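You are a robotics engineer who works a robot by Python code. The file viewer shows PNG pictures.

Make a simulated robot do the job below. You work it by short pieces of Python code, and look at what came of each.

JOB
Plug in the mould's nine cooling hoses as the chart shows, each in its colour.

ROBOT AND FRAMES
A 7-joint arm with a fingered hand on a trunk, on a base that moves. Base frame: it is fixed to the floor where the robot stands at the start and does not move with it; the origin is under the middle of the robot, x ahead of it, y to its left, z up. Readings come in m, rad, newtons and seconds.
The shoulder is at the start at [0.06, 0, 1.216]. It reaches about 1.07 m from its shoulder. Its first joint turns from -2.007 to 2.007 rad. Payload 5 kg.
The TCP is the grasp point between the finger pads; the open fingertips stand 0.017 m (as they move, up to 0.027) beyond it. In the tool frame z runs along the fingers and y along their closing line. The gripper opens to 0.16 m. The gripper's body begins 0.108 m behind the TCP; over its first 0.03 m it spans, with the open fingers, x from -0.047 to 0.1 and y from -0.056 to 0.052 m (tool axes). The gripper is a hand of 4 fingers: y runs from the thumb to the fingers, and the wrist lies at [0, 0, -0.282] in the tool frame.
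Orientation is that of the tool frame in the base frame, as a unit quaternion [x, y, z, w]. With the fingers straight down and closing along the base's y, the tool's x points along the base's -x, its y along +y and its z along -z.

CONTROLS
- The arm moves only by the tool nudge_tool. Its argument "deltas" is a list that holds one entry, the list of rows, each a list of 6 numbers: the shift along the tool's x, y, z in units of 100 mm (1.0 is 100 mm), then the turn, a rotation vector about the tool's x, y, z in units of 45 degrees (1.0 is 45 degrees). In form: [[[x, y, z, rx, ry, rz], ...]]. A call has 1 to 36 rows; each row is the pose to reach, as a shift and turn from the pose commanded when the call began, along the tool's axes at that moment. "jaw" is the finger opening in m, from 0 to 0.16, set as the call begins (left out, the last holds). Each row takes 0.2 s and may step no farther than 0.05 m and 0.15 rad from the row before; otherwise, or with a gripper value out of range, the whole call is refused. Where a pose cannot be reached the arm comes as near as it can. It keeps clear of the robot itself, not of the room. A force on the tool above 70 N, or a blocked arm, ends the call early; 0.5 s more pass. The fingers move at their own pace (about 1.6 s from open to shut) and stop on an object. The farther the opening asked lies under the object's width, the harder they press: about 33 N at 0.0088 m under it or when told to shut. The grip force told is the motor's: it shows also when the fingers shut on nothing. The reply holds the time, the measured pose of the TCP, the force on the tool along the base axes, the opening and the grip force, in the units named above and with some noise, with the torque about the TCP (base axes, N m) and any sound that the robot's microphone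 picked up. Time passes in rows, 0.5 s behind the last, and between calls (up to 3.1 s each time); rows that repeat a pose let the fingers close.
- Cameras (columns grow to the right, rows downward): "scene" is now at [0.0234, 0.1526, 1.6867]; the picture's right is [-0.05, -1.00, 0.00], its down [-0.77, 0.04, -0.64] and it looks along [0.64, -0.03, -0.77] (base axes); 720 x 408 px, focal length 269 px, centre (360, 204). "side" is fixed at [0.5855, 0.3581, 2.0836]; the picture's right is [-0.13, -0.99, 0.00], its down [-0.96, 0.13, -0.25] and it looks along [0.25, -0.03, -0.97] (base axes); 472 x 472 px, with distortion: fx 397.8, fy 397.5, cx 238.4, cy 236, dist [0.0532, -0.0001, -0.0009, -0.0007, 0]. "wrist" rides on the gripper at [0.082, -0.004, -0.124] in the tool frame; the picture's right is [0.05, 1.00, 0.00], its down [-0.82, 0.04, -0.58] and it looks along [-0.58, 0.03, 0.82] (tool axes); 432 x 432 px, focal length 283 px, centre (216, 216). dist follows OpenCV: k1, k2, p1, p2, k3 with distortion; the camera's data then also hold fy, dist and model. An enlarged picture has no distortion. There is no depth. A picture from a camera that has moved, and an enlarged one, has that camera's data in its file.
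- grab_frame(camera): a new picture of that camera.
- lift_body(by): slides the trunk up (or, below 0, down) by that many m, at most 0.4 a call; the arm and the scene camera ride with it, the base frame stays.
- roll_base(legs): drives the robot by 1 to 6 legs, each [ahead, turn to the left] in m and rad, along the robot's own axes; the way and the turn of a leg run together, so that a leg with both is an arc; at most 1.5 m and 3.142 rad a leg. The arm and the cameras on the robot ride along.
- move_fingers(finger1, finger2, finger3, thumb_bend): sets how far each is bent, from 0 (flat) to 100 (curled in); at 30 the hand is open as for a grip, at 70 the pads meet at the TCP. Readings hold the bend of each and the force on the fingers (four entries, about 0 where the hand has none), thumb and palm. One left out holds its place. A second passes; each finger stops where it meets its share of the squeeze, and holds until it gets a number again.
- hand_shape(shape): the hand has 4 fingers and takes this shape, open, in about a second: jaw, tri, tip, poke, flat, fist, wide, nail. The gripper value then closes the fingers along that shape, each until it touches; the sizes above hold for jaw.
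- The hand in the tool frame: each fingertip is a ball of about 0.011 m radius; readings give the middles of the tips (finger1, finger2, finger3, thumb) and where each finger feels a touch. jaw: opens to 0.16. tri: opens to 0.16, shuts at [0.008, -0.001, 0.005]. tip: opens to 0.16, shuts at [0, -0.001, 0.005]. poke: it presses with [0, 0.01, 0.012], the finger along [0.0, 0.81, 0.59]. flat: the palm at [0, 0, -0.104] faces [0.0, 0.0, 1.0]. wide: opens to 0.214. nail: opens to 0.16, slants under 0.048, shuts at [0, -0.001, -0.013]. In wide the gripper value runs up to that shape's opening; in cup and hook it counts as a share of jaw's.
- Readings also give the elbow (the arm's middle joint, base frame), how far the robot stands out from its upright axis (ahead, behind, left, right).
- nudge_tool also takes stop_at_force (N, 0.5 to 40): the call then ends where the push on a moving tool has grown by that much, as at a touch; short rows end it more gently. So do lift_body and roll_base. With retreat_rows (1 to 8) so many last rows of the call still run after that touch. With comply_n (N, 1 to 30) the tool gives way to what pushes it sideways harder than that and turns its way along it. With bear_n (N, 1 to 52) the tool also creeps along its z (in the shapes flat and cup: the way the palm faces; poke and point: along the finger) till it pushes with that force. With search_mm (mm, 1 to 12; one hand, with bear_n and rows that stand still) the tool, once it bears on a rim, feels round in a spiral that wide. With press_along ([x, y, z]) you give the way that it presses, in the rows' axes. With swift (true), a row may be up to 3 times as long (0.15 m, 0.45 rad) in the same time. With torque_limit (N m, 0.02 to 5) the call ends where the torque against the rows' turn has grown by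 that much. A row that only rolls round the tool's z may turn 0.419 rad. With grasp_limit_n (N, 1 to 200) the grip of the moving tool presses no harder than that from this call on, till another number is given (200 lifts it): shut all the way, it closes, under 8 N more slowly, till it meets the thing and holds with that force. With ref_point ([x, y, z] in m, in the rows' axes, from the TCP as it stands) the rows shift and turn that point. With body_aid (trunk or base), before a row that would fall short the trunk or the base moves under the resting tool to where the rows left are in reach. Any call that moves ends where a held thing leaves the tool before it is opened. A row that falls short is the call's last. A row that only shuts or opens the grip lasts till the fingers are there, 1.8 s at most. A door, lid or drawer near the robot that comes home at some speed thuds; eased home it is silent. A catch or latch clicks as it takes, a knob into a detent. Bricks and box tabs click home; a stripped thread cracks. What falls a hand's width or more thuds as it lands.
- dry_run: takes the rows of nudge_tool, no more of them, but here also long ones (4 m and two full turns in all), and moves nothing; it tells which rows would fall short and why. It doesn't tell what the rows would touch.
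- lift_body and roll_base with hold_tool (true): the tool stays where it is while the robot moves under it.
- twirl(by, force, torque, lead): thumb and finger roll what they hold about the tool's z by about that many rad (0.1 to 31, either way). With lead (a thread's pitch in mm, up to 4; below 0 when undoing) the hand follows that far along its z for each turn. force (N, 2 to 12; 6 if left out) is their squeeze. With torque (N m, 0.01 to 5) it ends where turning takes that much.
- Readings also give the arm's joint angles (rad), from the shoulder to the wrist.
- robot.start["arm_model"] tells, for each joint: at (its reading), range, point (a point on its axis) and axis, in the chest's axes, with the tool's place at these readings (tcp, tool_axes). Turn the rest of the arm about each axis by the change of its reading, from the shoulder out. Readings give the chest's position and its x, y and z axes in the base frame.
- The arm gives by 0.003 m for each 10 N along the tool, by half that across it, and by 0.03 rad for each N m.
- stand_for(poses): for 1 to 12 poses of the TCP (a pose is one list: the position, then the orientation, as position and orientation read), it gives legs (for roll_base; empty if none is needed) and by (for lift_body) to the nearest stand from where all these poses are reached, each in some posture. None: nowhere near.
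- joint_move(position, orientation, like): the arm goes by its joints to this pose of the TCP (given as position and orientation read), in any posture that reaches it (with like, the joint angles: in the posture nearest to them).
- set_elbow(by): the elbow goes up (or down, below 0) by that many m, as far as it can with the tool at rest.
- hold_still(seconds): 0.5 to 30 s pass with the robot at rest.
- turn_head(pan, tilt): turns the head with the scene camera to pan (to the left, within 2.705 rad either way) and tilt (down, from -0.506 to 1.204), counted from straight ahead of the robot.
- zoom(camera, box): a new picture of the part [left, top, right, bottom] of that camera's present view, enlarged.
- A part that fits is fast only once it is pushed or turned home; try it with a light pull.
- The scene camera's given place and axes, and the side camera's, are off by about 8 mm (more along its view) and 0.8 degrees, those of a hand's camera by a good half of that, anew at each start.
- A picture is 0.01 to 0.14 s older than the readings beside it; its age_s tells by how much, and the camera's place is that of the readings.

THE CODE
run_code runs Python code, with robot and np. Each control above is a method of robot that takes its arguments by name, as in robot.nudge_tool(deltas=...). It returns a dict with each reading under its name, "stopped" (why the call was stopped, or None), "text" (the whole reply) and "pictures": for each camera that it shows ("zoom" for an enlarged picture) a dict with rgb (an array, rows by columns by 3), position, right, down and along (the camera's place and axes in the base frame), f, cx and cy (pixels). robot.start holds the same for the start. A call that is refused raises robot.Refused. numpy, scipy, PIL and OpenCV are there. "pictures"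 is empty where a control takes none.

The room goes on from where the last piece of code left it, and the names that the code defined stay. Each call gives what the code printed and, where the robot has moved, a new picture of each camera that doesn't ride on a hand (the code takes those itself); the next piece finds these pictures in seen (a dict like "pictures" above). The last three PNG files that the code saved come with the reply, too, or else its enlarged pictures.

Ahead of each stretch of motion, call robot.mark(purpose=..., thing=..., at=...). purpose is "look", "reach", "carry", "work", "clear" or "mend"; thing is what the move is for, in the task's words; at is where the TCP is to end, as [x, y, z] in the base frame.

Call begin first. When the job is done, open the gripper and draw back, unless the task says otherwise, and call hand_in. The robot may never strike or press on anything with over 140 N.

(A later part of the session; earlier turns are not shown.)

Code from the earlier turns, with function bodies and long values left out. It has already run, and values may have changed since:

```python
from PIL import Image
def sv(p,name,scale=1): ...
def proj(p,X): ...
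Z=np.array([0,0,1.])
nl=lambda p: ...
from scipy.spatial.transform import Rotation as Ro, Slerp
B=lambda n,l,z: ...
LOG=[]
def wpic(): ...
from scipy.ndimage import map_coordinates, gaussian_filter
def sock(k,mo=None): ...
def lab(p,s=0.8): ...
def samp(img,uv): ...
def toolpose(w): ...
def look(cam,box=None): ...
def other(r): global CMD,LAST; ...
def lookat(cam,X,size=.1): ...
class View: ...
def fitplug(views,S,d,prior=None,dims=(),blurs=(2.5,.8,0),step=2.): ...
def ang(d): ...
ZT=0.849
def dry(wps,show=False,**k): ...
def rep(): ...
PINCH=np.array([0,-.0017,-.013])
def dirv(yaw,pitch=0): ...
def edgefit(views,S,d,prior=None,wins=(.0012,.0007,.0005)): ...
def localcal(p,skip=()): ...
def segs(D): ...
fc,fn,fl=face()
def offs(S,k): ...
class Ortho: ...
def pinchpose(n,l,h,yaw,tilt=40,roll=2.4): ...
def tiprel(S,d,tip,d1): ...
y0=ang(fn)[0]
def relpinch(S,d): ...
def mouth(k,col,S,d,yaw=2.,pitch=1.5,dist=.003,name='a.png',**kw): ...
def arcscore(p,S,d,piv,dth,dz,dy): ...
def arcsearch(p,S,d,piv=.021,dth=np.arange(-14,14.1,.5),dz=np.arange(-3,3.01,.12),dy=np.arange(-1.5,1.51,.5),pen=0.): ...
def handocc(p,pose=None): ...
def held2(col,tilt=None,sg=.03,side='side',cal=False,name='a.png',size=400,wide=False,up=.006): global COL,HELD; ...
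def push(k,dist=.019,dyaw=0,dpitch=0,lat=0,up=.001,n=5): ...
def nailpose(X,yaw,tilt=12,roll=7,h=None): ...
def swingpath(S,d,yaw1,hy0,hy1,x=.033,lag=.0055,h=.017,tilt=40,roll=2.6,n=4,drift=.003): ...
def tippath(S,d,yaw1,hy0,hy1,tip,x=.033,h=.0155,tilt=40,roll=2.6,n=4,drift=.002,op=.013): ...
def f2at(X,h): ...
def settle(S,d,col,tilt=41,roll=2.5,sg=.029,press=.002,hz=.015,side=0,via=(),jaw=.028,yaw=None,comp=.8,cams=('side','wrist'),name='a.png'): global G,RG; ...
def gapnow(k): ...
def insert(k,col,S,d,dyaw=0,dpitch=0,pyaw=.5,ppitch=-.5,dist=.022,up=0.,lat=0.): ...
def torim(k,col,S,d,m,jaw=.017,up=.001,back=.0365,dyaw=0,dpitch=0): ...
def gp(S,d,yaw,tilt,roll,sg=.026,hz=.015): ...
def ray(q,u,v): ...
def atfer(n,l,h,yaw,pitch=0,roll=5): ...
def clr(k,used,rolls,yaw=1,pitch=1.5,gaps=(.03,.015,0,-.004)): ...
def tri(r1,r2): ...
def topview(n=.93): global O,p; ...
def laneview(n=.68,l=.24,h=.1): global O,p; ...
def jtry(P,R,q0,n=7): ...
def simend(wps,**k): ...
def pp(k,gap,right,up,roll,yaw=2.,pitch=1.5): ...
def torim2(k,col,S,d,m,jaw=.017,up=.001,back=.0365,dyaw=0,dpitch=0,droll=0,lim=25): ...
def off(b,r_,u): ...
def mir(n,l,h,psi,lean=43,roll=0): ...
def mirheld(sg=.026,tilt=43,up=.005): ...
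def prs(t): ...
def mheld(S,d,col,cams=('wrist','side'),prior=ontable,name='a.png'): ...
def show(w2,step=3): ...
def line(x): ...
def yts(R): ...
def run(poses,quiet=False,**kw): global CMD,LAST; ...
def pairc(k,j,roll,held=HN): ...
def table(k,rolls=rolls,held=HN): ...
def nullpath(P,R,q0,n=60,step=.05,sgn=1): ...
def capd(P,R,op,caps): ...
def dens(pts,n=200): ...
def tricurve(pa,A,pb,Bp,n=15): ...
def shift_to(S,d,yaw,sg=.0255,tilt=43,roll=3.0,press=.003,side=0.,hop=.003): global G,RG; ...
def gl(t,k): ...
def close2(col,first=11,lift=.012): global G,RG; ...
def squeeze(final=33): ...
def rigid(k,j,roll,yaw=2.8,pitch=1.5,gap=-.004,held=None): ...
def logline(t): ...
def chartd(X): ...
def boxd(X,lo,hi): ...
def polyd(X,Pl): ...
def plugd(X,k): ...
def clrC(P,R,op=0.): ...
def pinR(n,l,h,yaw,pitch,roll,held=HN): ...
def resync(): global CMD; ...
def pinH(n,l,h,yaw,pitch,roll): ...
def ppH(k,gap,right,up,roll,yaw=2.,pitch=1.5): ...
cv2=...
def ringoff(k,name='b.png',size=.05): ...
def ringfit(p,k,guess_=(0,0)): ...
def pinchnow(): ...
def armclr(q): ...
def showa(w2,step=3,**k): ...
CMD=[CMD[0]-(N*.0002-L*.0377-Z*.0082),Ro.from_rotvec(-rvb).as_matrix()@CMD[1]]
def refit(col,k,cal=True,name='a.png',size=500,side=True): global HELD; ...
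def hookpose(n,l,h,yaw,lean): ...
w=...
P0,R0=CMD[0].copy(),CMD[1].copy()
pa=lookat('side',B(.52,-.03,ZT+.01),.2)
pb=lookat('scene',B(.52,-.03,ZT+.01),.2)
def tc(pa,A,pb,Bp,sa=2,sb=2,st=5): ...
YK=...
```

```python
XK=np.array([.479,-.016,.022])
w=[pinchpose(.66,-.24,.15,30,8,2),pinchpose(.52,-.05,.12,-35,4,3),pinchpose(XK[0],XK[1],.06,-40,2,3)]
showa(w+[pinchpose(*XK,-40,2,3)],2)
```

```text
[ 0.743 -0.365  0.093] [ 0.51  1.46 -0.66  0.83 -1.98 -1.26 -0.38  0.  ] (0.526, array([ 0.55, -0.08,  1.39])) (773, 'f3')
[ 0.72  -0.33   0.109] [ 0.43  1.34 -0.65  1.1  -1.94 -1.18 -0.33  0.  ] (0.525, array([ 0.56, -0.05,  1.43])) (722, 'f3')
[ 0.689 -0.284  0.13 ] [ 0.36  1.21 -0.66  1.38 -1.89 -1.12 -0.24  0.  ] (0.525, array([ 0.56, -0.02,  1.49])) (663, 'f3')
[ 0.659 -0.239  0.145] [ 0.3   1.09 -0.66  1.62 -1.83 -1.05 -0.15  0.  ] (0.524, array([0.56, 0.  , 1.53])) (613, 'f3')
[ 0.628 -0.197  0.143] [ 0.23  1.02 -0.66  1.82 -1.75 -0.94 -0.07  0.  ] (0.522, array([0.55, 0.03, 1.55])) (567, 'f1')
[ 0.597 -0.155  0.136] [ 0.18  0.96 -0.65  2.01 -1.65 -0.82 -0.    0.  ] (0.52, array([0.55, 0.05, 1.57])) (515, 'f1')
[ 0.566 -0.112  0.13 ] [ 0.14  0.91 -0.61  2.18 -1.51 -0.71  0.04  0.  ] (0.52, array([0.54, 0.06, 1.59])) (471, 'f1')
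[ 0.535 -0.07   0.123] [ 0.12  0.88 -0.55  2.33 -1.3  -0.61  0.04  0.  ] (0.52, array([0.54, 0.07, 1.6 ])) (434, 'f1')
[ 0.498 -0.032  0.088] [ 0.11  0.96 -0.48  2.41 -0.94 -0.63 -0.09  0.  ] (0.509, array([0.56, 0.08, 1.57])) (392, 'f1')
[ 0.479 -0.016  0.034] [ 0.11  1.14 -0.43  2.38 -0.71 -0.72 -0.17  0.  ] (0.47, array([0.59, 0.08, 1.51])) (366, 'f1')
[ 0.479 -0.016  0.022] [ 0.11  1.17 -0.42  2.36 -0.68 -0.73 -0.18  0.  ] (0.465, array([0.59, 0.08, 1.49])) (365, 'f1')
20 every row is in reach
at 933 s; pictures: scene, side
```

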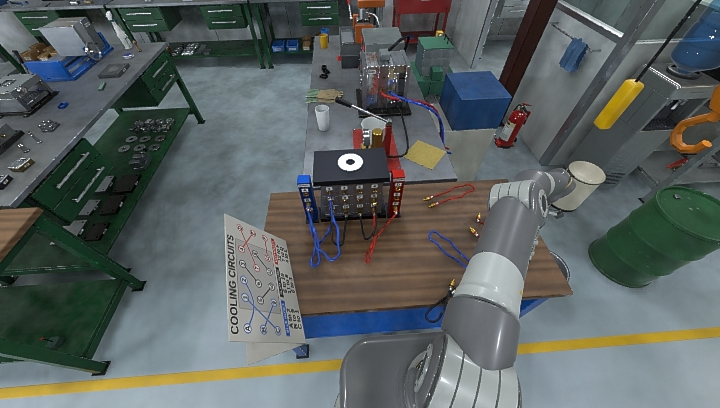

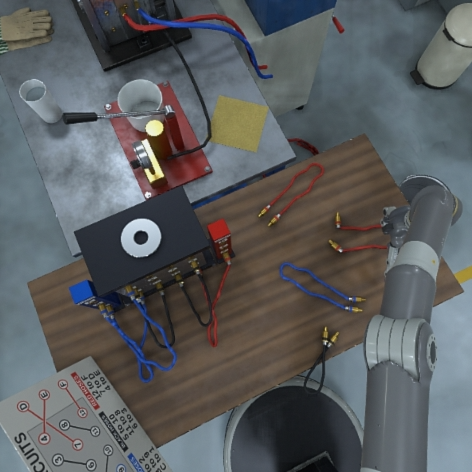

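```python
robot.mark(purpose='reach',thing='last black hose',at=pinchpose(*XK,-40,2,3)[0].tolist())
r=run(dry(w));rep();resync()
pw=look('wrist');sv(pw,'a.png',2)
```

```text
t 937.6 nl [ 0.4792 -0.0134  0.8957] err [-2.1463  0.4631 -0.5729] F [-0.5  0.4 -0.1] T [-0.02 -0.05  0.  ] gap 0.026 grip 0.0 q [ 0.08  1.07 -0.46  2.43 -0.76 -0.7  -0.14]  
 pinch z 0.9081 ff [0.1, 0.0, 0.1, 0.1, 0.0, 0.0] touch None tips [[30.1, 124.3, -15.2], [0.3, 22.8, -11.8], [-29.6, 124.2, -14.8], [0.4, -23.9, -14.5]]
resync [-2.5  1.4 -0.9] [-0.27  0.38 -0.06]
at 938 s; pictures: scene, side, a.png
```

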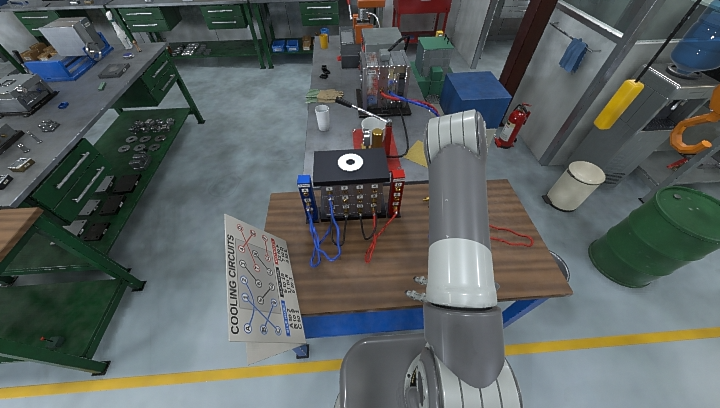

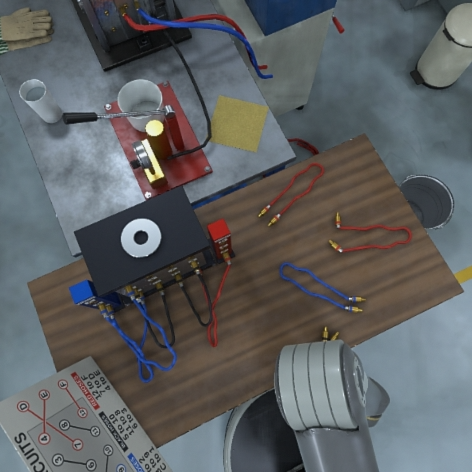

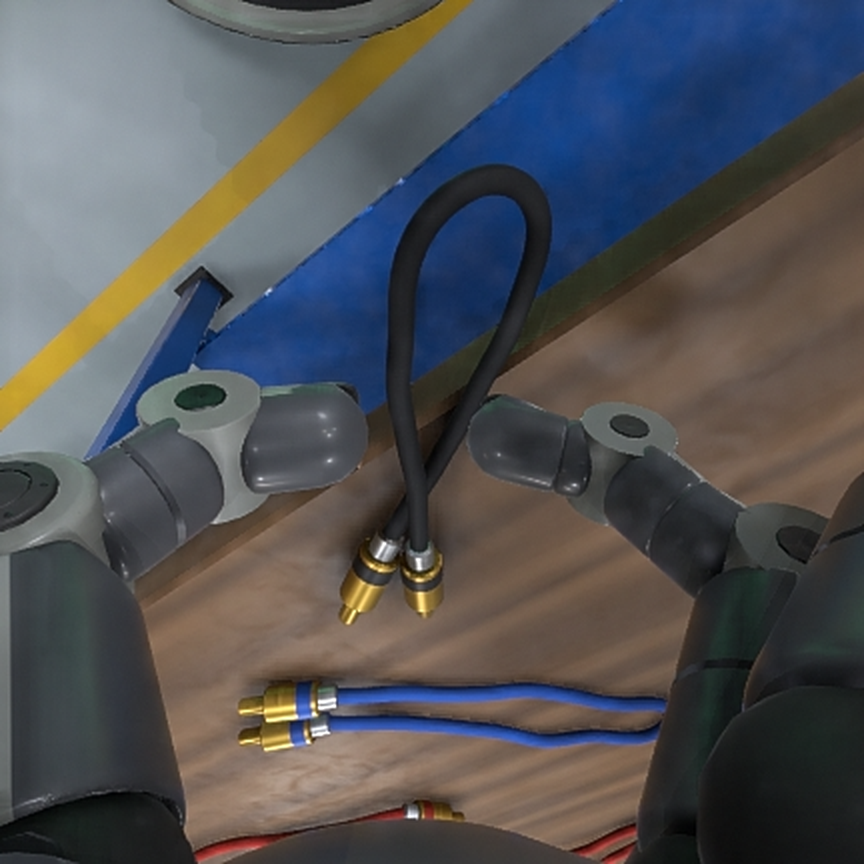

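```python
for a,b in [((546,240),(418,548)),((530,645),(398,385)),((503,770),(404,268)),((484,840),(420,225)),((385,903),(487,180)),((338,630),(505,338))]:
    X,e=tri(ray(pa,a[0]/2-.25,a[1]/2-.25),ray(pw,b[0]/2-.25,b[1]/2-.25));print((nl(X)-[0,0,ZT]).round(4),round(e*1e3,1))
im=cv2.resize(pw['rgb'],None,fx=2,fy=2)
for y in YK[::2]:
    u=proj(pw,B(y[0],y[1],ZT+y[2]));cv2.circle(im,tuple((np.array(u)*2+.5).round().astype(int).ravel()),2,(0,255,0),-1)
Image.fromarray(im).save('a.png')
```

```text
[ 0.5546 -0.0665  0.0136] 0.9
[ 0.4856 -0.0228  0.0182] 0.9
[ 0.4637 -0.0052 -0.0008] 7.6
[0.4544 0.0069 0.0077] 9.1
[0.4536 0.0302 0.0176] 5.1
[0.503  0.0099 0.0018] 1.0
at 938 s; pictures: a.png
```

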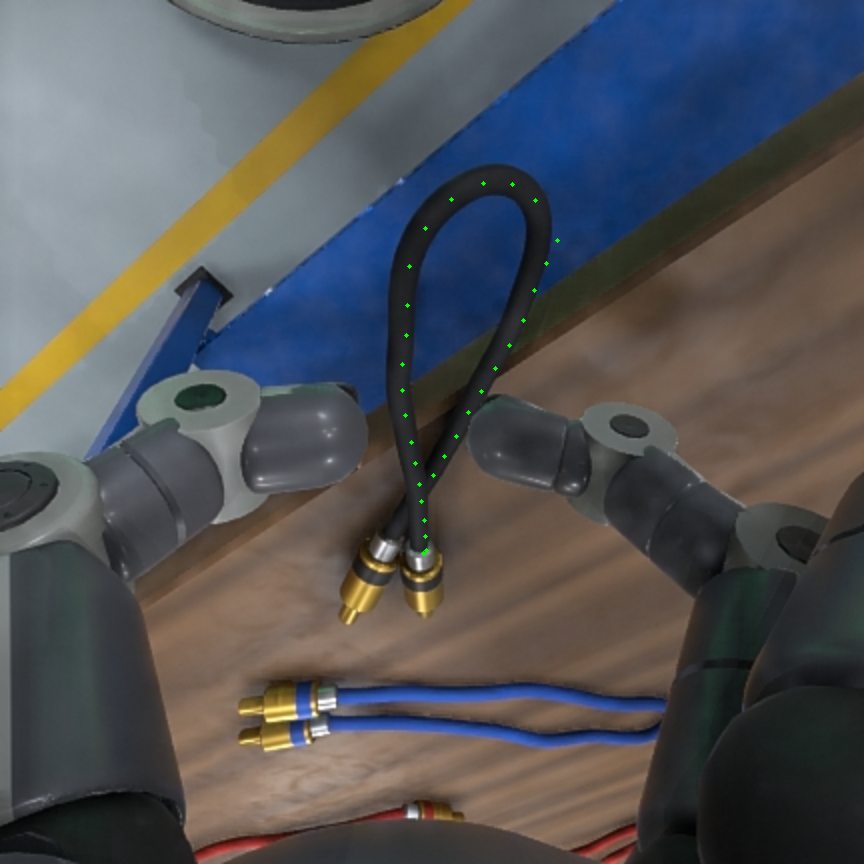

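```python
def hosewidth(p,X,t):
    """width-based range to a hose near point X with tangent t"""
    u0=np.array(proj(p,X)).ravel();u1=np.array(proj(p,X+t*.002)).ravel();tv=(u1-u0)/np.linalg.norm(u1-u0);nv=np.array([-tv[1],tv[0]])
    k=p['f']/((X-p['position'])@p['along']);ts=np.linspace(-.008,.008,161)*k
    J=np.mean([samp(lab(p),u0+tv*a+nv*ts[:,None]) for a in np.linspace(-6,6,7)],0);g=np.linalg.norm(np.gradient(gaussian_filter(J,(1.5,0)),axis=0),axis=1)
    i=g[:70].argmax();j=90+g[90:].argmax();return (ts[j]-ts[i])/k,(ts[j]+ts[i])/2/k
for X,t in ((B(.479,-.016,ZT+.021),dirv(-40,0)),(B(.5008,.0149,ZT+.004),dirv(-58,0))):
    print(hosewidth(lookat('wrist',X,.03),X,t),np.linalg.norm(X-pw['position']))
G,RG=pinchpose(.4785,-.0165,.021,-39,2,3)
r=run(dry([(G,RG)],vmax=.015));rep()
X=B(.479,-.016,ZT+.021);print(hosewidth(lookat('wrist',X,.03),X,dirv(-40,0)))
sv(look('wrist',[110,70,310,270]),'a.png',1.5)
```

```text
(np.float64(0.007899999999999999), np.float64(0.00035000000000000016)) 0.16939871349277075
(np.float64(0.0078), np.float64(0.0013)) 0.18854319085775934
t 938.8 nl [ 0.4829 -0.0163  0.857 ] err [ 2.0809 -1.9589 -0.2729] F [-0.1  0.8 -0.9] T [ 0.02 -0.02  0.02] gap 0.026 grip 0.1 q [ 0.11  1.18 -0.43  2.35 -0.69 -0.74 -0.18]  
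 pinch z 0.8714 ff [0.0, 0.0, 0.0, 0.0, 0.0, 0.0] touch None tips [[30.1, 124.3, -15.2], [0.3, 22.8, -11.8], [-29.6, 124.2, -14.8], [0.4, -23.9, -14.5]]
(np.float64(0.0079), np.float64(-0.00055))
at 939 s; pictures: scene, side, a.png
```

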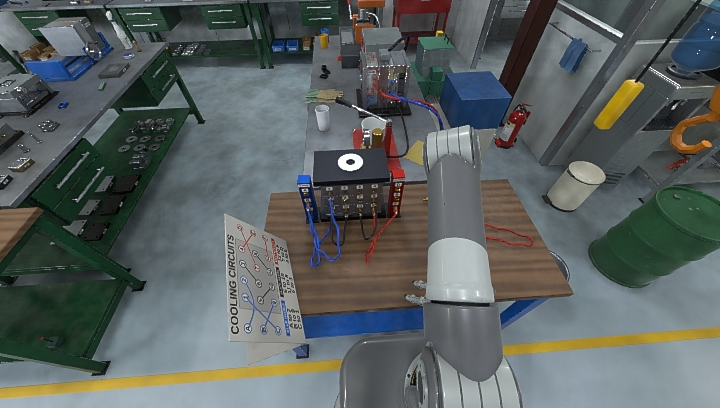

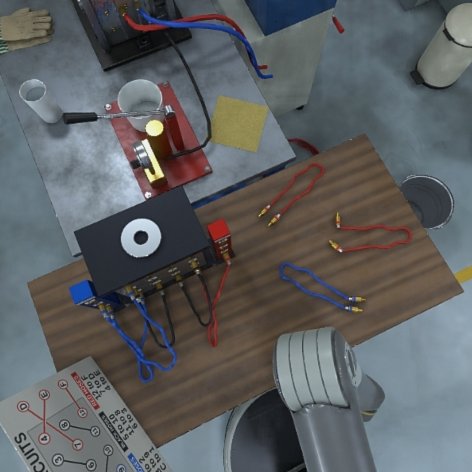

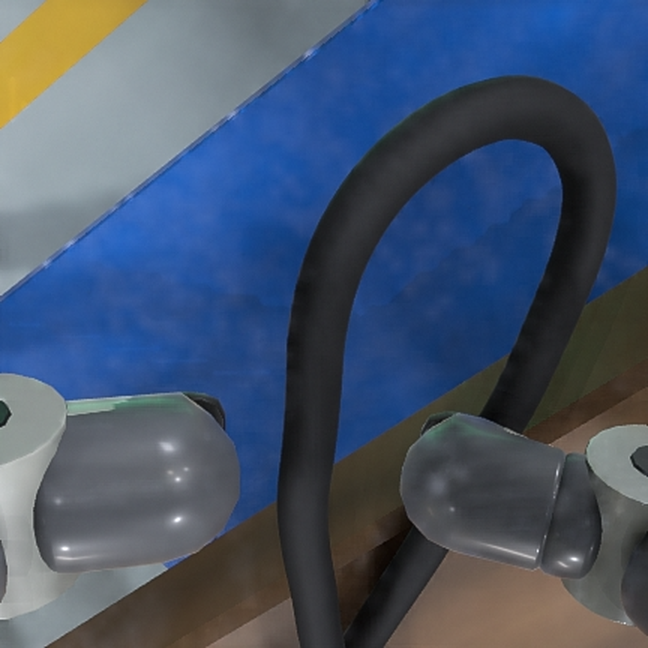

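```python
robot.mark(purpose='carry',thing='last black hose, away from the edge with its plugs apart',at=pinchpose(.58,.03,.025,-20,5,2)[0].tolist())
G=CMD[0]-Z*.0005
r=run([(G,RG)]*7,jaw=0.0,grasp_limit_n=16);rep();print(r['bend'])
sv(look('wrist',[110,70,310,270]),'a.png',1.5)
if 0.0015<r['finger_gap']<.007:
    r=other(robot.move_fingers(finger1=0,finger3=0));rep()
    w=[pinchpose(.495,-.026,.075,-39,2,3),pinchpose(.525,-.04,.14,-38,4,2)]
    r=run(dry(w,vmax=.02));rep()
    sv(look('wrist'),'b.png',2)
```

```text
t 941.5 nl [ 0.483  -0.0164  0.8571] err [ 2.1451 -2.0849  0.3271] F [ 0.4 -0.8 -0.6] T [ 0.02 -0.01 -0.02] gap 0.002 grip 16.0 q [ 0.11  1.18 -0.43  2.35 -0.69 -0.74 -0.18]  
 pinch z 0.8714 ff [0.0, 0.0, 0.0, 0.0, 0.1, 0.0] touch None tips [[29.8, 101.4, 1.6], [0.2, 10.2, -11.7], [-30.5, 96.9, 3.7], [0.2, -16.0, -14.1]]
[21.0, 74.0, 25.0, 60.0]
 pinch z 0.8714 ff [0.0, 0.0, 0.0, 0.1, 0.0, 0.0] touch None tips [[29.5, 125.2, -15.8], [0.2, 10.2, -11.7], [-29.6, 124.5, -14.7], [0.2, -16.0, -14.1]]
t 944.8 nl [ 0.5291 -0.0394  0.9754] err [ 1.6219 -1.1603 -0.844 ] F [-0.6 -0.1 -1.3] T [ 0.05  0.   -0.02] gap 0.1322 grip 0.1 q [ 0.1   0.78 -0.49  2.41 -1.27 -0.49  0.15]  
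 pinch z 0.9883 ff [0.0, 0.0, 0.0, 0.0, 0.1, 0.0] touch None tips [[30.4, 128.1, -17.9], [0.2, 10.2, -11.7], [-29.9, 127.5, -19.0], [0.2, -16.0, -14.1]]
at 945 s; pictures: scene, side, a.png, b.png
```

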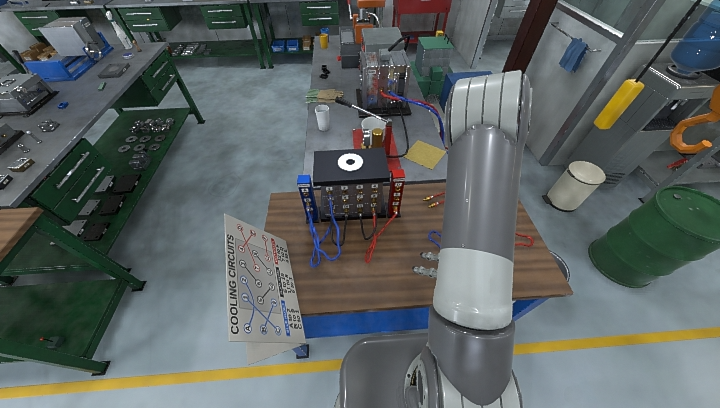

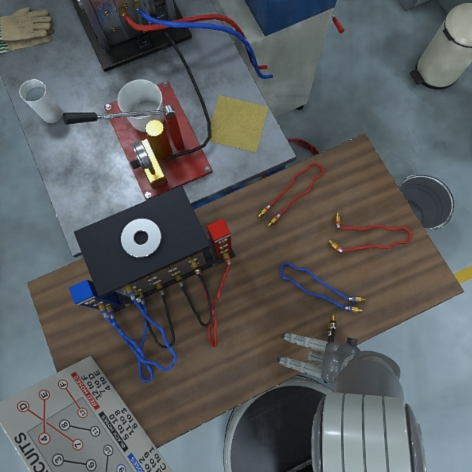

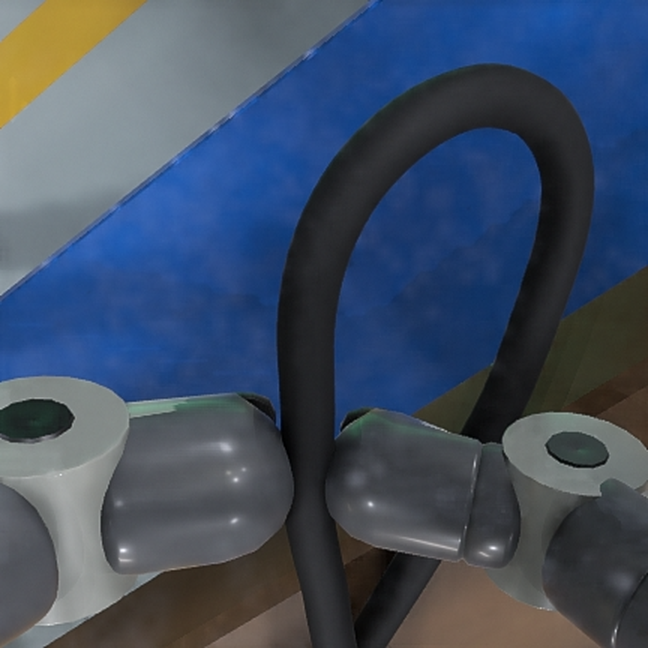

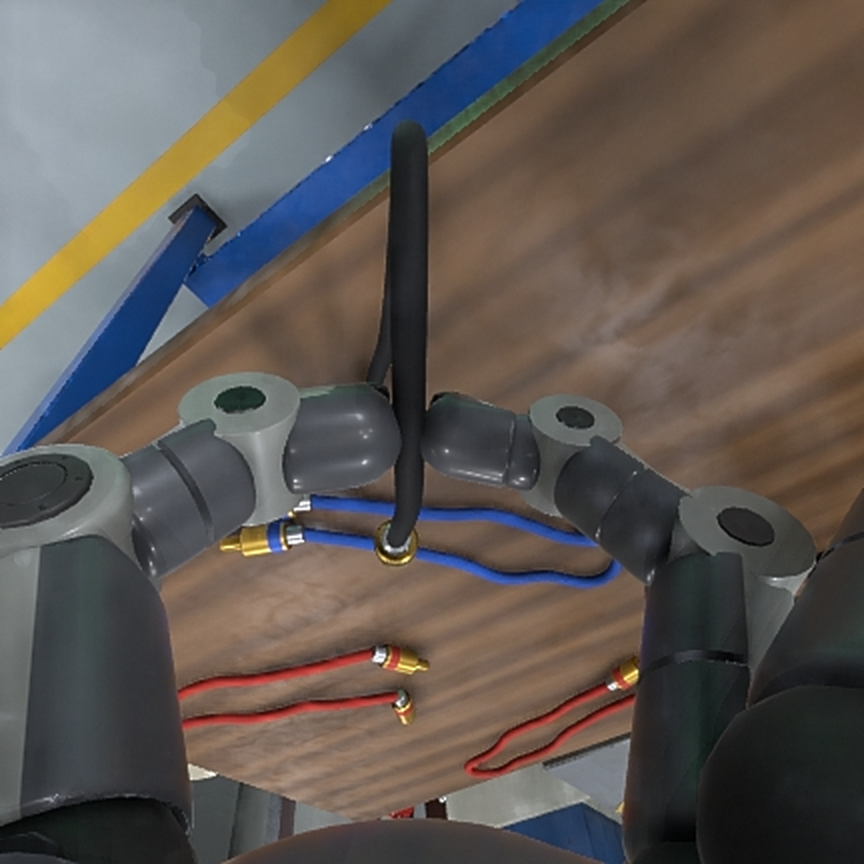

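```python
pa=lookat('side',B(.57,-.06,ZT+.07),.25);sv(pa,'a.png',2);pw=look('wrist',[140,140,300,300]);sv(pw,'b.png',2)
```

```text
at 945 s; pictures: a.png, b.png
```

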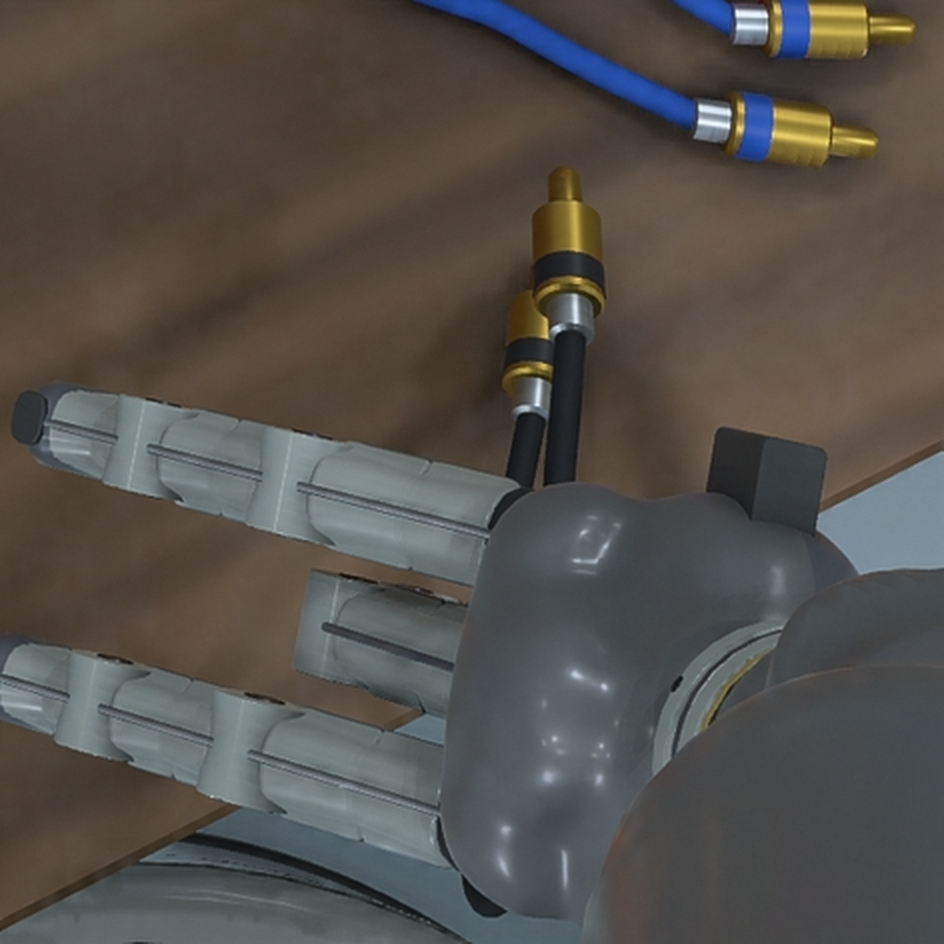

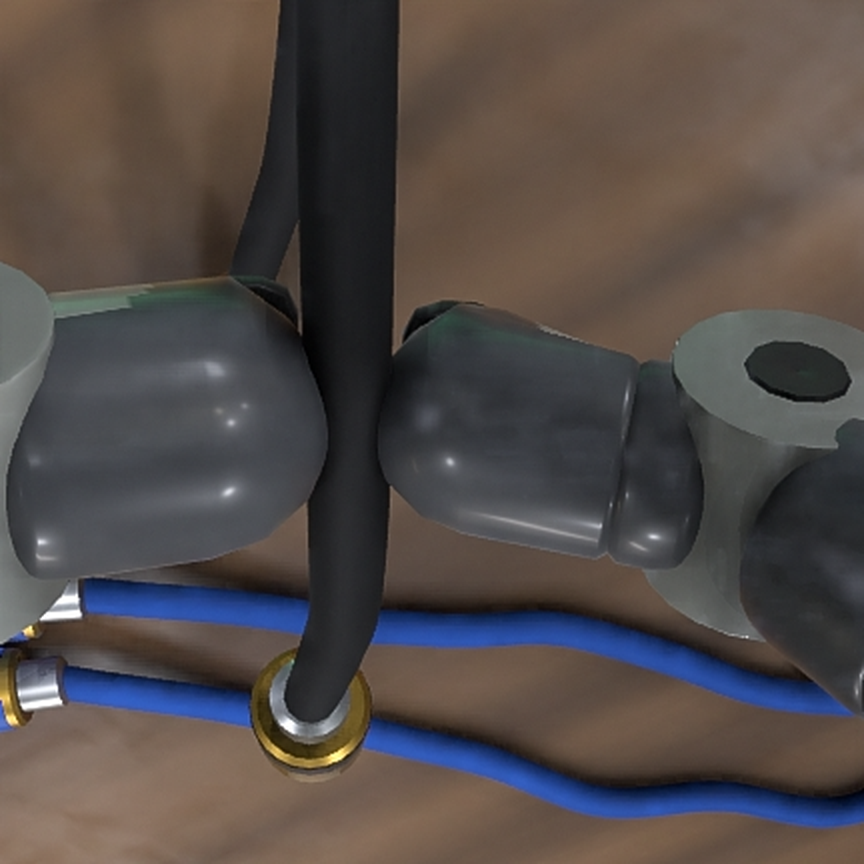

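```python
out=[]
for t in LOG:
    try:
        tm=float(gl(t,'time'))
        if 500<tm<700:
            p_=np.array(eval(gl(t,'position')));R=Ro.from_quat(eval(gl(t,'orientation'))).as_matrix();pin=nl(p_+R@PINCH)-[0,0,ZT];y_=yts(R)
            out.append('%.0f %s %s %s %s %s'%(tm,' '.join('%.3f'%v for v in pin),' '.join('%d'%v for v in y_),gl(t,'finger_gap')[:5],gl(t,'grasp_force'),gl(t,'heard') or ''))
    except Exception as e: pass
print('\n'.join(out))
```

```text
500 0.831 0.251 0.125 5 37 39 0.125 26.1 
506 0.743 0.315 0.256 23 45 11 0.125 26.0 
514 0.779 0.279 0.204 16 41 22 0.125 26.5 
518 0.711 0.252 0.092 10 38 45 0.125 25.9 
521 0.810 0.258 0.074 5 39 55 0.125 26.2 
523 0.866 0.231 0.068 1 37 55 0.125 26.4 
523 0.879 0.229 0.068 0 35 55 0.126 25.8 
526 0.842 0.213 0.104 0 35 32 0.125 26.8 
526 0.843 0.213 0.104 0 35 32 0.103 26.4 
528 0.812 0.265 0.100 0 34 37 0.102 26.0 
532 0.840 0.229 0.103 -5 36 0 0.102 26.8 
533 0.844 0.220 0.093 -4 36 0 0.103 26.4 
534 0.844 0.221 0.094 -4 36 0 0.103 25.8 
536 0.845 0.225 0.092 -4 36 0 0.102 27.2 
538 0.869 0.236 0.075 0 35 -4 0.102 25.4 
538 0.869 0.237 0.075 -1 35 -5 0.100 21.8 
539 0.880 0.239 0.074 1 35 -5 0.100 21.9 
541 0.892 0.238 0.076 1 35 -5 0.100 22.3 
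543 0.903 0.235 0.076 2 35 -5 0.1 28.1 
545 0.885 0.236 0.070 0 41 -3 0.016 0.1 
546 0.885 0.236 0.070 0 41 -2 0.007 19.6 
547 0.885 0.236 0.070 0 41 -3 0.101 16.2 
549 0.891 0.235 0.069 0 41 -3 0.101 25.9 snap
550 0.889 0.236 0.069 0 41 -3 0.101 17.3 
554 0.856 0.202 0.126 0 41 -3 0.020 0.0 
557 0.780 0.169 0.170 85 32 5 0.025 0.1 
559 0.799 0.237 0.044 79 13 2 0.021 0.0 
560 0.804 0.239 0.015 79 13 2 0.024 0.2 
561 0.805 0.240 0.013 79 12 1 0.008 0.0 
564 0.691 0.271 0.020 51 5 1 0.000 10.8 
566 0.691 0.271 0.021 50 5 2 0.004 0.0 
568 0.661 0.263 0.017 51 -18 3 0.004 0.0 
570 0.666 0.252 0.015 19 -24 2 0.003 0.0 
572 0.653 0.248 0.017 20 -28 2 0.010 0.0 
574 0.608 0.245 0.016 14 -41 4 0.011 0.0 
576 0.584 0.244 0.015 11 -43 4 0.010 0.1 
577 0.578 0.245 0.016 9 -43 4 0.015 0.0 
580 0.631 0.243 0.073 15 0 3 0.028 0.0 
586 0.738 0.268 0.078 -136 12 2 0.028 0.0 
587 0.739 0.268 0.078 -135 12 2 0.139 0.0 
588 0.746 0.275 0.015 -137 11 3 0.028 0.2 
589 0.747 0.274 0.014 -136 11 3 0.017 0.1 
591 0.676 0.252 0.022 -118 13 3 0.010 4.9 
593 0.674 0.244 0.019 -84 15 5 0.008 14.2 
594 0.682 0.235 0.017 -86 14 5 0.008 13.4 
597 0.682 0.234 0.019 -96 42 4 0.014 1.1 
598 0.683 0.235 0.018 -96 42 4 0.012 8.0 
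599 0.683 0.230 0.028 -97 42 3 0.007 10.9 
600 0.683 0.231 0.028 -97 42 3 0.000 24.6 
603 0.761 0.197 0.091 -92 15 3 0.027 0.0 
604 0.766 0.181 0.016 -93 15 3 0.028 0.0 
606 0.766 0.180 0.014 -93 15 3 0.011 11.5 
608 0.682 0.222 0.028 -95 18 4 0.007 11.0 
611 0.682 0.231 0.019 -95 42 4 0.014 3.3 
613 0.683 0.233 0.017 -99 42 4 0.014 2.6 
614 0.685 0.233 0.018 -99 42 4 0.012 11.0 
615 0.683 0.232 0.029 -99 43 3 0.011 10.9 
616 0.684 0.232 0.029 -99 43 3 0.007 29.9 
617 0.683 0.234 0.028 -99 43 3 0.126 25.4 
622 0.855 0.175 0.137 5 41 0 0.124 24.0 
625 0.712 0.201 0.052 -64 43 4 0.122 0.2 
627 0.713 0.176 0.015 -73 25 4 0.024 0.1 
628 0.714 0.175 0.017 -73 25 4 0.007 10.8 
631 0.685 0.292 0.035 -109 17 8 0.002 10.9 
632 0.695 0.273 0.016 -117 19 6 0.002 11.0 
634 0.695 0.276 0.018 -116 19 7 0.011 0.0 
637 0.651 0.250 0.017 -112 39 4 0.016 11.2 
638 0.654 0.248 0.016 -111 39 5 0.009 11.7 
641 0.657 0.250 0.018 -110 39 5 0.028 0.0 
643 0.672 0.262 0.109 -105 16 4 0.028 0.1 
644 0.673 0.260 0.110 -105 16 4 0.028 0.1 
646 0.670 0.132 0.018 -130 20 2 0.047 0.0 
648 0.629 0.124 0.017 -150 19 2 0.044 0.1 
649 0.612 0.134 0.017 -152 19 1 0.047 0.0 
652 0.641 0.126 0.017 -133 41 3 0.027 0.1 
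653 0.654 0.133 0.016 -128 42 3 0.028 0.0 
654 0.651 0.132 0.015 -128 42 3 0.015 2.3 
655 0.651 0.128 0.023 -128 42 3 0.010 11.0 
656 0.650 0.127 0.024 -128 42 3 0.006 32.6 
657 0.648 0.127 0.023 -128 42 2 0.134 29.1 
661 0.851 0.175 0.131 0 44 0 0.133 28.5 
662 0.879 0.175 0.131 1 42 0 0.133 28.6 
664 0.891 0.176 0.132 1 42 0 0.133 29.4 
665 0.905 0.177 0.134 2 41 0 0.133 32.4 snap
668 0.854 0.160 0.169 1 41 1 0.026 0.0 
670 0.710 -0.127 0.064 -13 42 0 0.025 0.0 
673 0.710 -0.124 0.064 -14 42 0 0.025 0.1 
677 0.724 -0.086 0.021 1 42 2 0.024 0.1 
678 0.721 -0.088 0.021 5 42 2 0.023 0.0 
679 0.721 -0.089 0.021 5 42 3 0.007 10.9 
682 0.768 -0.032 0.025 41 42 6 0.007 11.1 
684 0.766 -0.029 0.017 41 43 3 0.031 0.2 
686 0.769 -0.033 0.016 33 43 3 0.028 0.0 
686 0.769 -0.033 0.016 33 42 3 0.028 0.0 
688 0.767 -0.034 0.016 33 42 4 0.011 10.6 
689 0.769 -0.033 0.024 33 42 3 0.007 10.9 
691 0.769 -0.033 0.033 33 42 3 0.004 24.8 
692 0.769 -0.033 0.033 33 43 3 0.129 21.2 
694 0.687 0.024 0.313 39 68 1 0.133 20.3 
698 0.604 0.246 0.021 95 43 3 0.133 22.3
at 945 s; pictures: none, as the robot has not moved
```

```python
robot.mark(purpose='carry',thing='first plug of the last black hose, to port 3',at=pinchpose(.80,.24,.15,0,44,15)[0].tolist())
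w=[pinchpose(.555,-.04,.185,-32,5,2),pinchpose(.615,.10,.195,-12,6,4),pinchpose(.645,.255,.195,0,10,6),pinchpose(.73,.262,.175,0,40,12)]
showa(w,2)
```

```text
[ 0.532 -0.04   0.15 ] [ 0.09  0.75 -0.49  2.42 -1.32 -0.47  0.18  0.  ] (0.524, array([0.51, 0.09, 1.64])) (423, 'f1')
[ 0.562 -0.023  0.186] [-0.01  0.65 -0.53  2.4  -1.6  -0.46  0.38  0.  ] (0.524, array([0.49, 0.12, 1.66])) (421, 'f1')
[0.593 0.048 0.191] [-0.14  0.61 -0.47  2.4  -1.65 -0.43  0.42  0.  ] (0.511, array([0.48, 0.15, 1.67])) (362, 'f1')
[0.618 0.122 0.195] [-0.27  0.6  -0.4   2.38 -1.67 -0.4   0.46  0.  ] (0.461, array([0.47, 0.19, 1.68])) (303, 'f1')
[0.634 0.199 0.195] [-0.37  0.59 -0.31  2.35 -1.63 -0.34  0.46  0.  ] (0.403, array([0.46, 0.21, 1.68])) (242, 'f1')
[0.657 0.25  0.192] [-0.44  0.62 -0.26  2.34 -1.15 -0.31  0.02  0.  ] (0.362, array([0.46, 0.23, 1.67])) (202, 'f1')
[0.694 0.259 0.184] [-0.66  0.75 -0.47  2.36 -0.47 -0.65 -0.34  0.  ] (0.346, array([0.47, 0.3 , 1.64])) (197, 'f1')
[0.724 0.261 0.176] [-0.71  0.87 -0.49  2.36 -0.12 -0.93 -0.41  0.  ] (0.332, array([0.48, 0.33, 1.6 ])) (197, 'f1')
[0.73  0.262 0.175] [-0.71  0.9  -0.49  2.35 -0.05 -0.99 -0.42  0.  ] (0.329, array([0.49, 0.33, 1.59])) (197, 'f1')
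16 every row is in reach
at 945 s; pictures: scene, side
```

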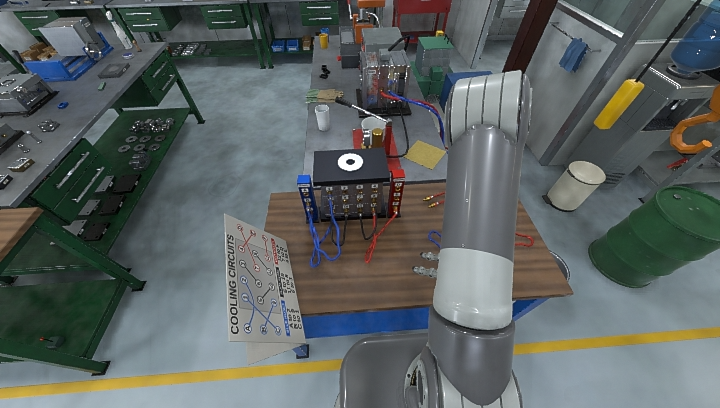

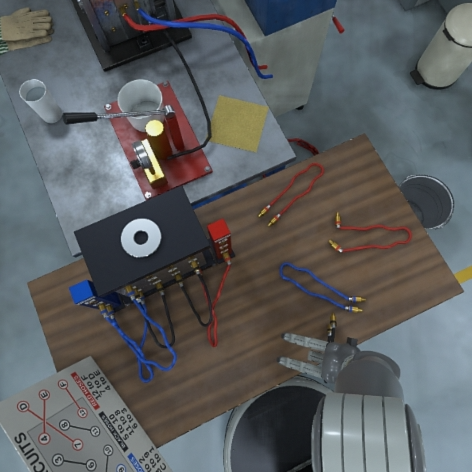

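```python
w=[pinchpose(.555,-.04,.205,-32,4,2),pinchpose(.61,.10,.225,-12,3,4),pinchpose(.63,.255,.222,0,6,6),pinchpose(.73,.265,.185,0,38,10)]
r=run(dry(w,vmax=.028,wmax=.1,acc=.008));rep();resync()
sv(look('wrist'),'a.png',2);pa=lookat('side',B(.80,.26,ZT+.15),.25);sv(pa,'b.png',2);pb=lookat('scene',B(.80,.26,ZT+.15),.3);sv(pb,'c.png',1.3)
```

```text
t 950.4 nl [0.741  0.2657 1.0265] err [ 3.0512 -3.441   2.0712] F [-0.3  0.8 -0.8] T [ 0.01  0.11 -0.01] gap 0.1322 grip 0.1 q [-0.74  0.85 -0.51  2.35 -0.14 -0.88 -0.43]  
 pinch z 1.0370 ff [0.0, 0.1, 0.0, 0.0, 0.1, 0.1] touch None tips [[30.4, 128.1, -17.9], [0.2, 10.2, -11.7], [-29.9, 127.5, -19.0], [0.2, -16.0, -14.1]]
resync [ 2.7 -2.4  3.1] [ 0.17 -0.18  0.13]
at 951 s; pictures: scene, side, a.png, b.png, c.png
```

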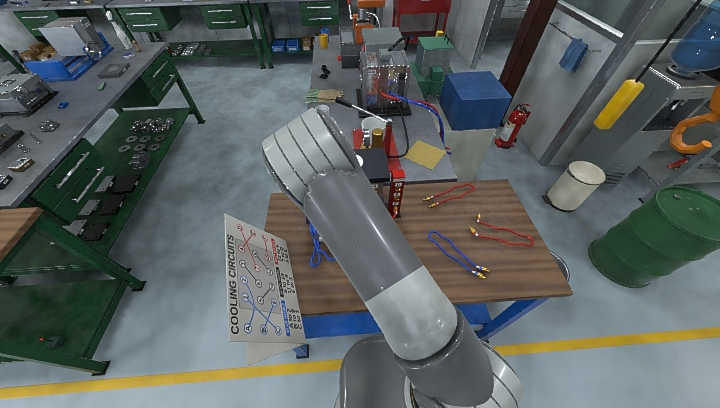

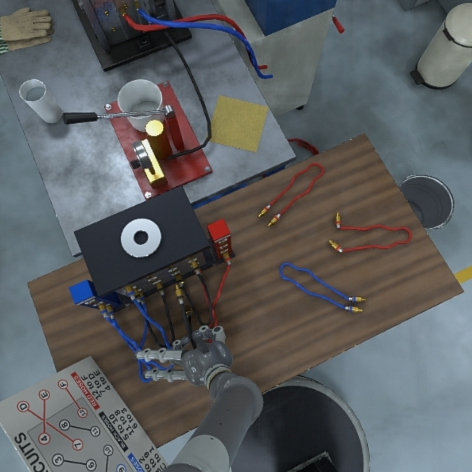

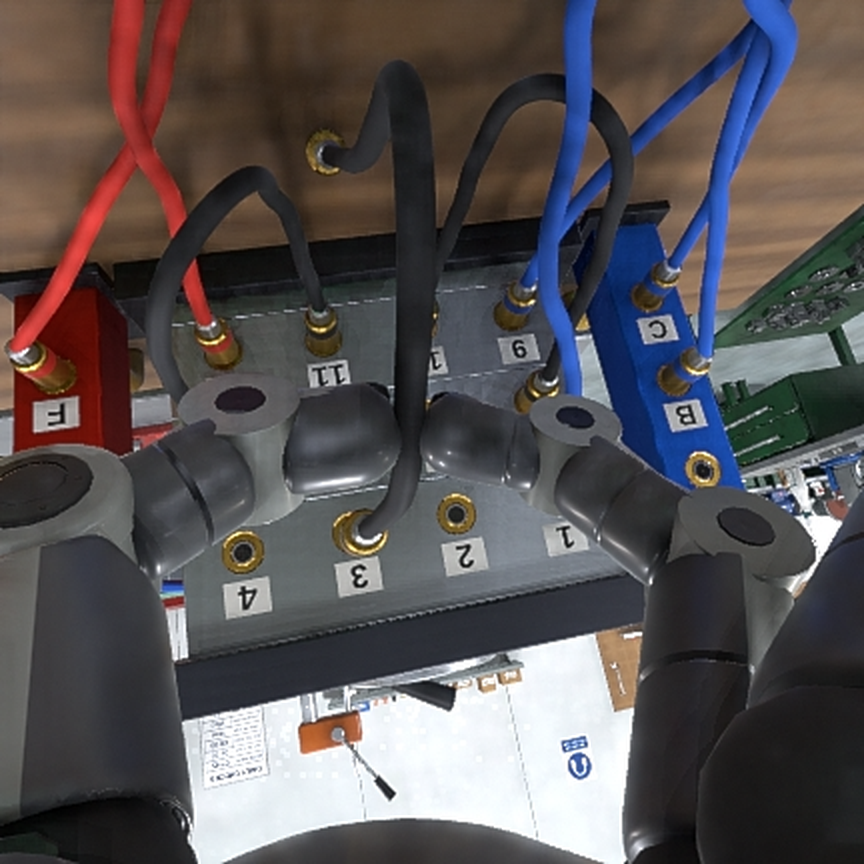

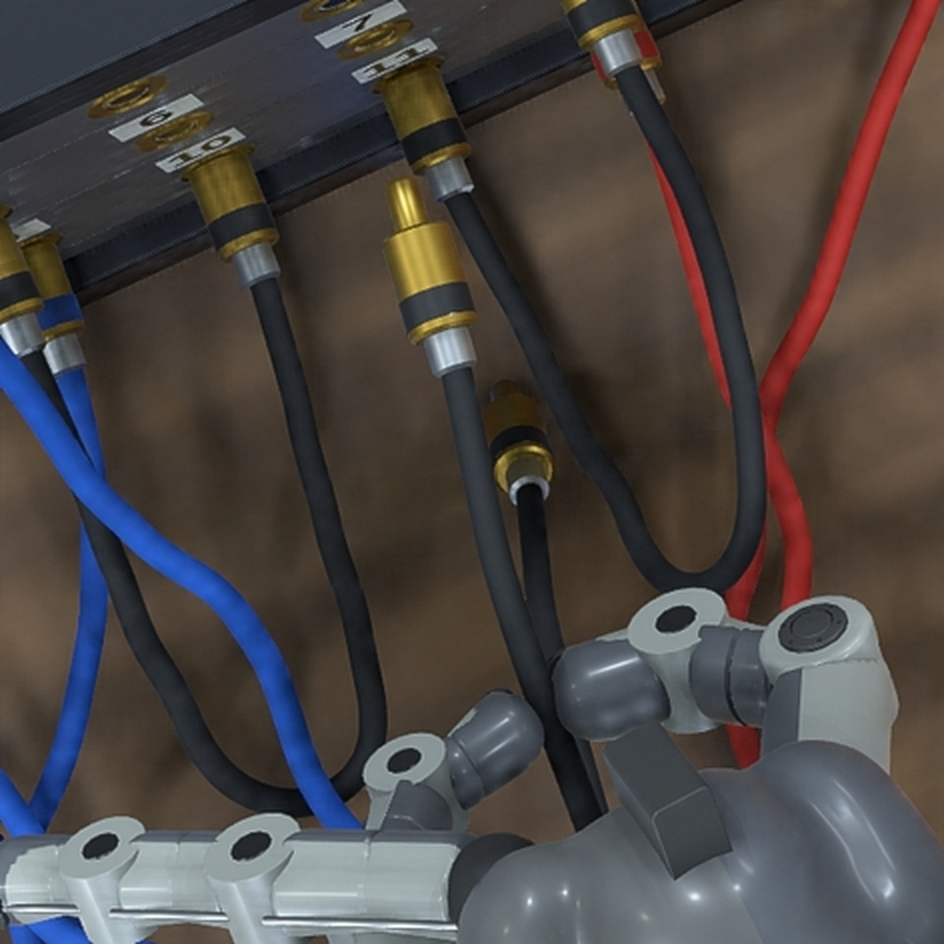

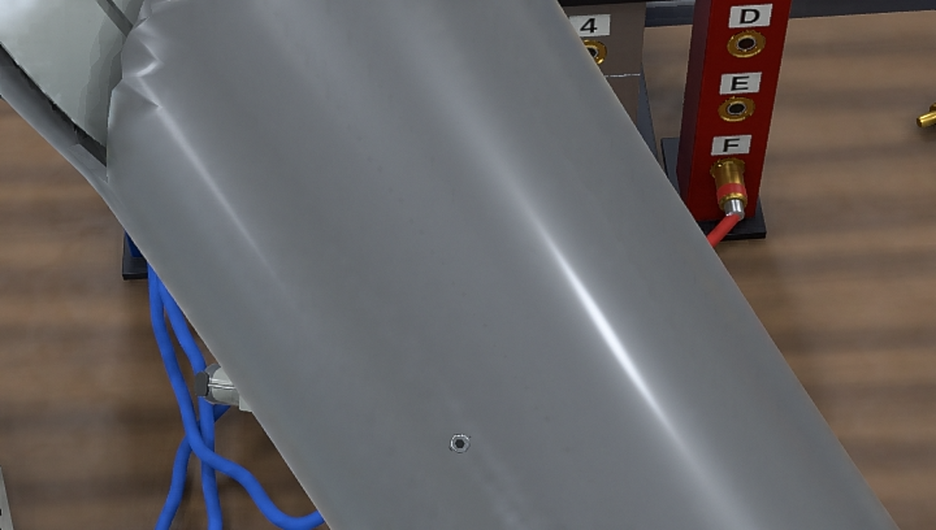

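```python
pw=look('wrist')
X,e=tri(ray(pa,455/2-.25,368/2-.25),ray(pw,368/2-.25,530/2-.25));print(nl(X)-[0,0,ZT],e)
X2,e=tri(ray(pa,530/2-.25,487/2-.25),ray(pw,333/2-.25,156/2-.25));print(nl(X2)-[0,0,ZT],e)
def freefit(S,d,col,k=None,name='a.png',size=450,cal=True,wins=(.0012,.0007,.0005),pitches=np.arange(-14,14.1,2)):
    P,R=toolpose(wpic());sh=localcal(look('wrist',[20,20,412,412])) if cal else np.zeros(3)
    pw=lookat('wrist',S-d*.018,.05);pw['position']=pw['position']+sh;ps=lookat('side',S-d*.012,.08)
    vs=[View(pw,col,S,d,occ=handocc(pw,(P+sh,R)),marg=.008),View(ps,col,S,d,occ=handocc(ps,(P,R)),marg=.012)]
    S,d,D,f=fitplug(vs,S,d,prior=lambda S,d:0.)
    S,d=edgefit(vs,S,d,wins=wins)
    Image.fromarray(np.hstack([v.show(S,d,size=size) for v in vs])).save(name)
    print('S',(nl(S)-[0,0,ZT]).round(4),'dir',ang(d),'' if k is None else offs(S+d*.014,k));return S,d
d=dirv(-4,-5);S=X+d*.037
S,d=freefit(S,d,'k','3')
```

```text
[0.8202 0.2488 0.1986] 0.00023805245198434268
[0.8018 0.2576 0.0424] 0.001780511341669362
sockets 3 [-0.4  0.8] [0.3 0.2]
S [0.8568 0.245  0.1949] dir (-6.3, -4.6) [-52.7   4.    8.8]
at 951 s; pictures: a.png
```

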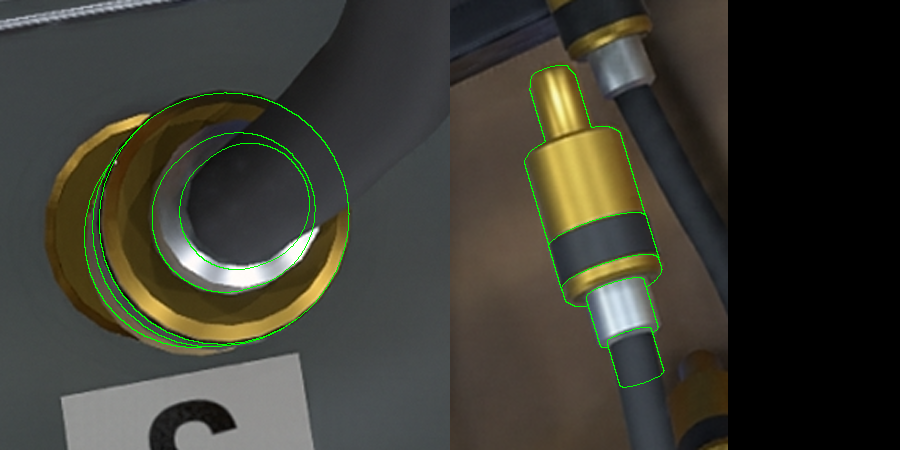

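```python
d=dirv(ang(d)[0],-3.6)
P1,R1=tiprel(S,d,sock('3')-fn*.006,dirv(y0,1.0));print(nl(P1+R1@PINCH)-[0,0,ZT],yts(R1))
r=run(dry([(P1,R1)],vmax=.012,acc=.005))
S,d=freefit(sock('3')-fn*.020,dirv(y0,1),'k','3');sv(look('wrist'),'b.png',2)
```

```text
[0.7789 0.2439 0.1679] (np.float64(7.0), np.float64(42.8), np.float64(9.8))
t 952.3 nl [0.7861 0.2498 1.0069] err [-1.0802  0.9006 -1.0737] F [ 0.3 -0.1 -1.4] T [-0.02  0.06  0.  ] gap 0.1322 grip 0.1 q [-0.63  0.98 -0.52  2.22 -0.18 -1.04 -0.43]  
sockets 2 [1.3 0.5] [0.2 0. ]
S [0.9027 0.2384 0.1849] dir (-2.3, 4.6) [-6.6 -1.4  1. ]
at 953 s; pictures: scene, side, a.png, b.png
```

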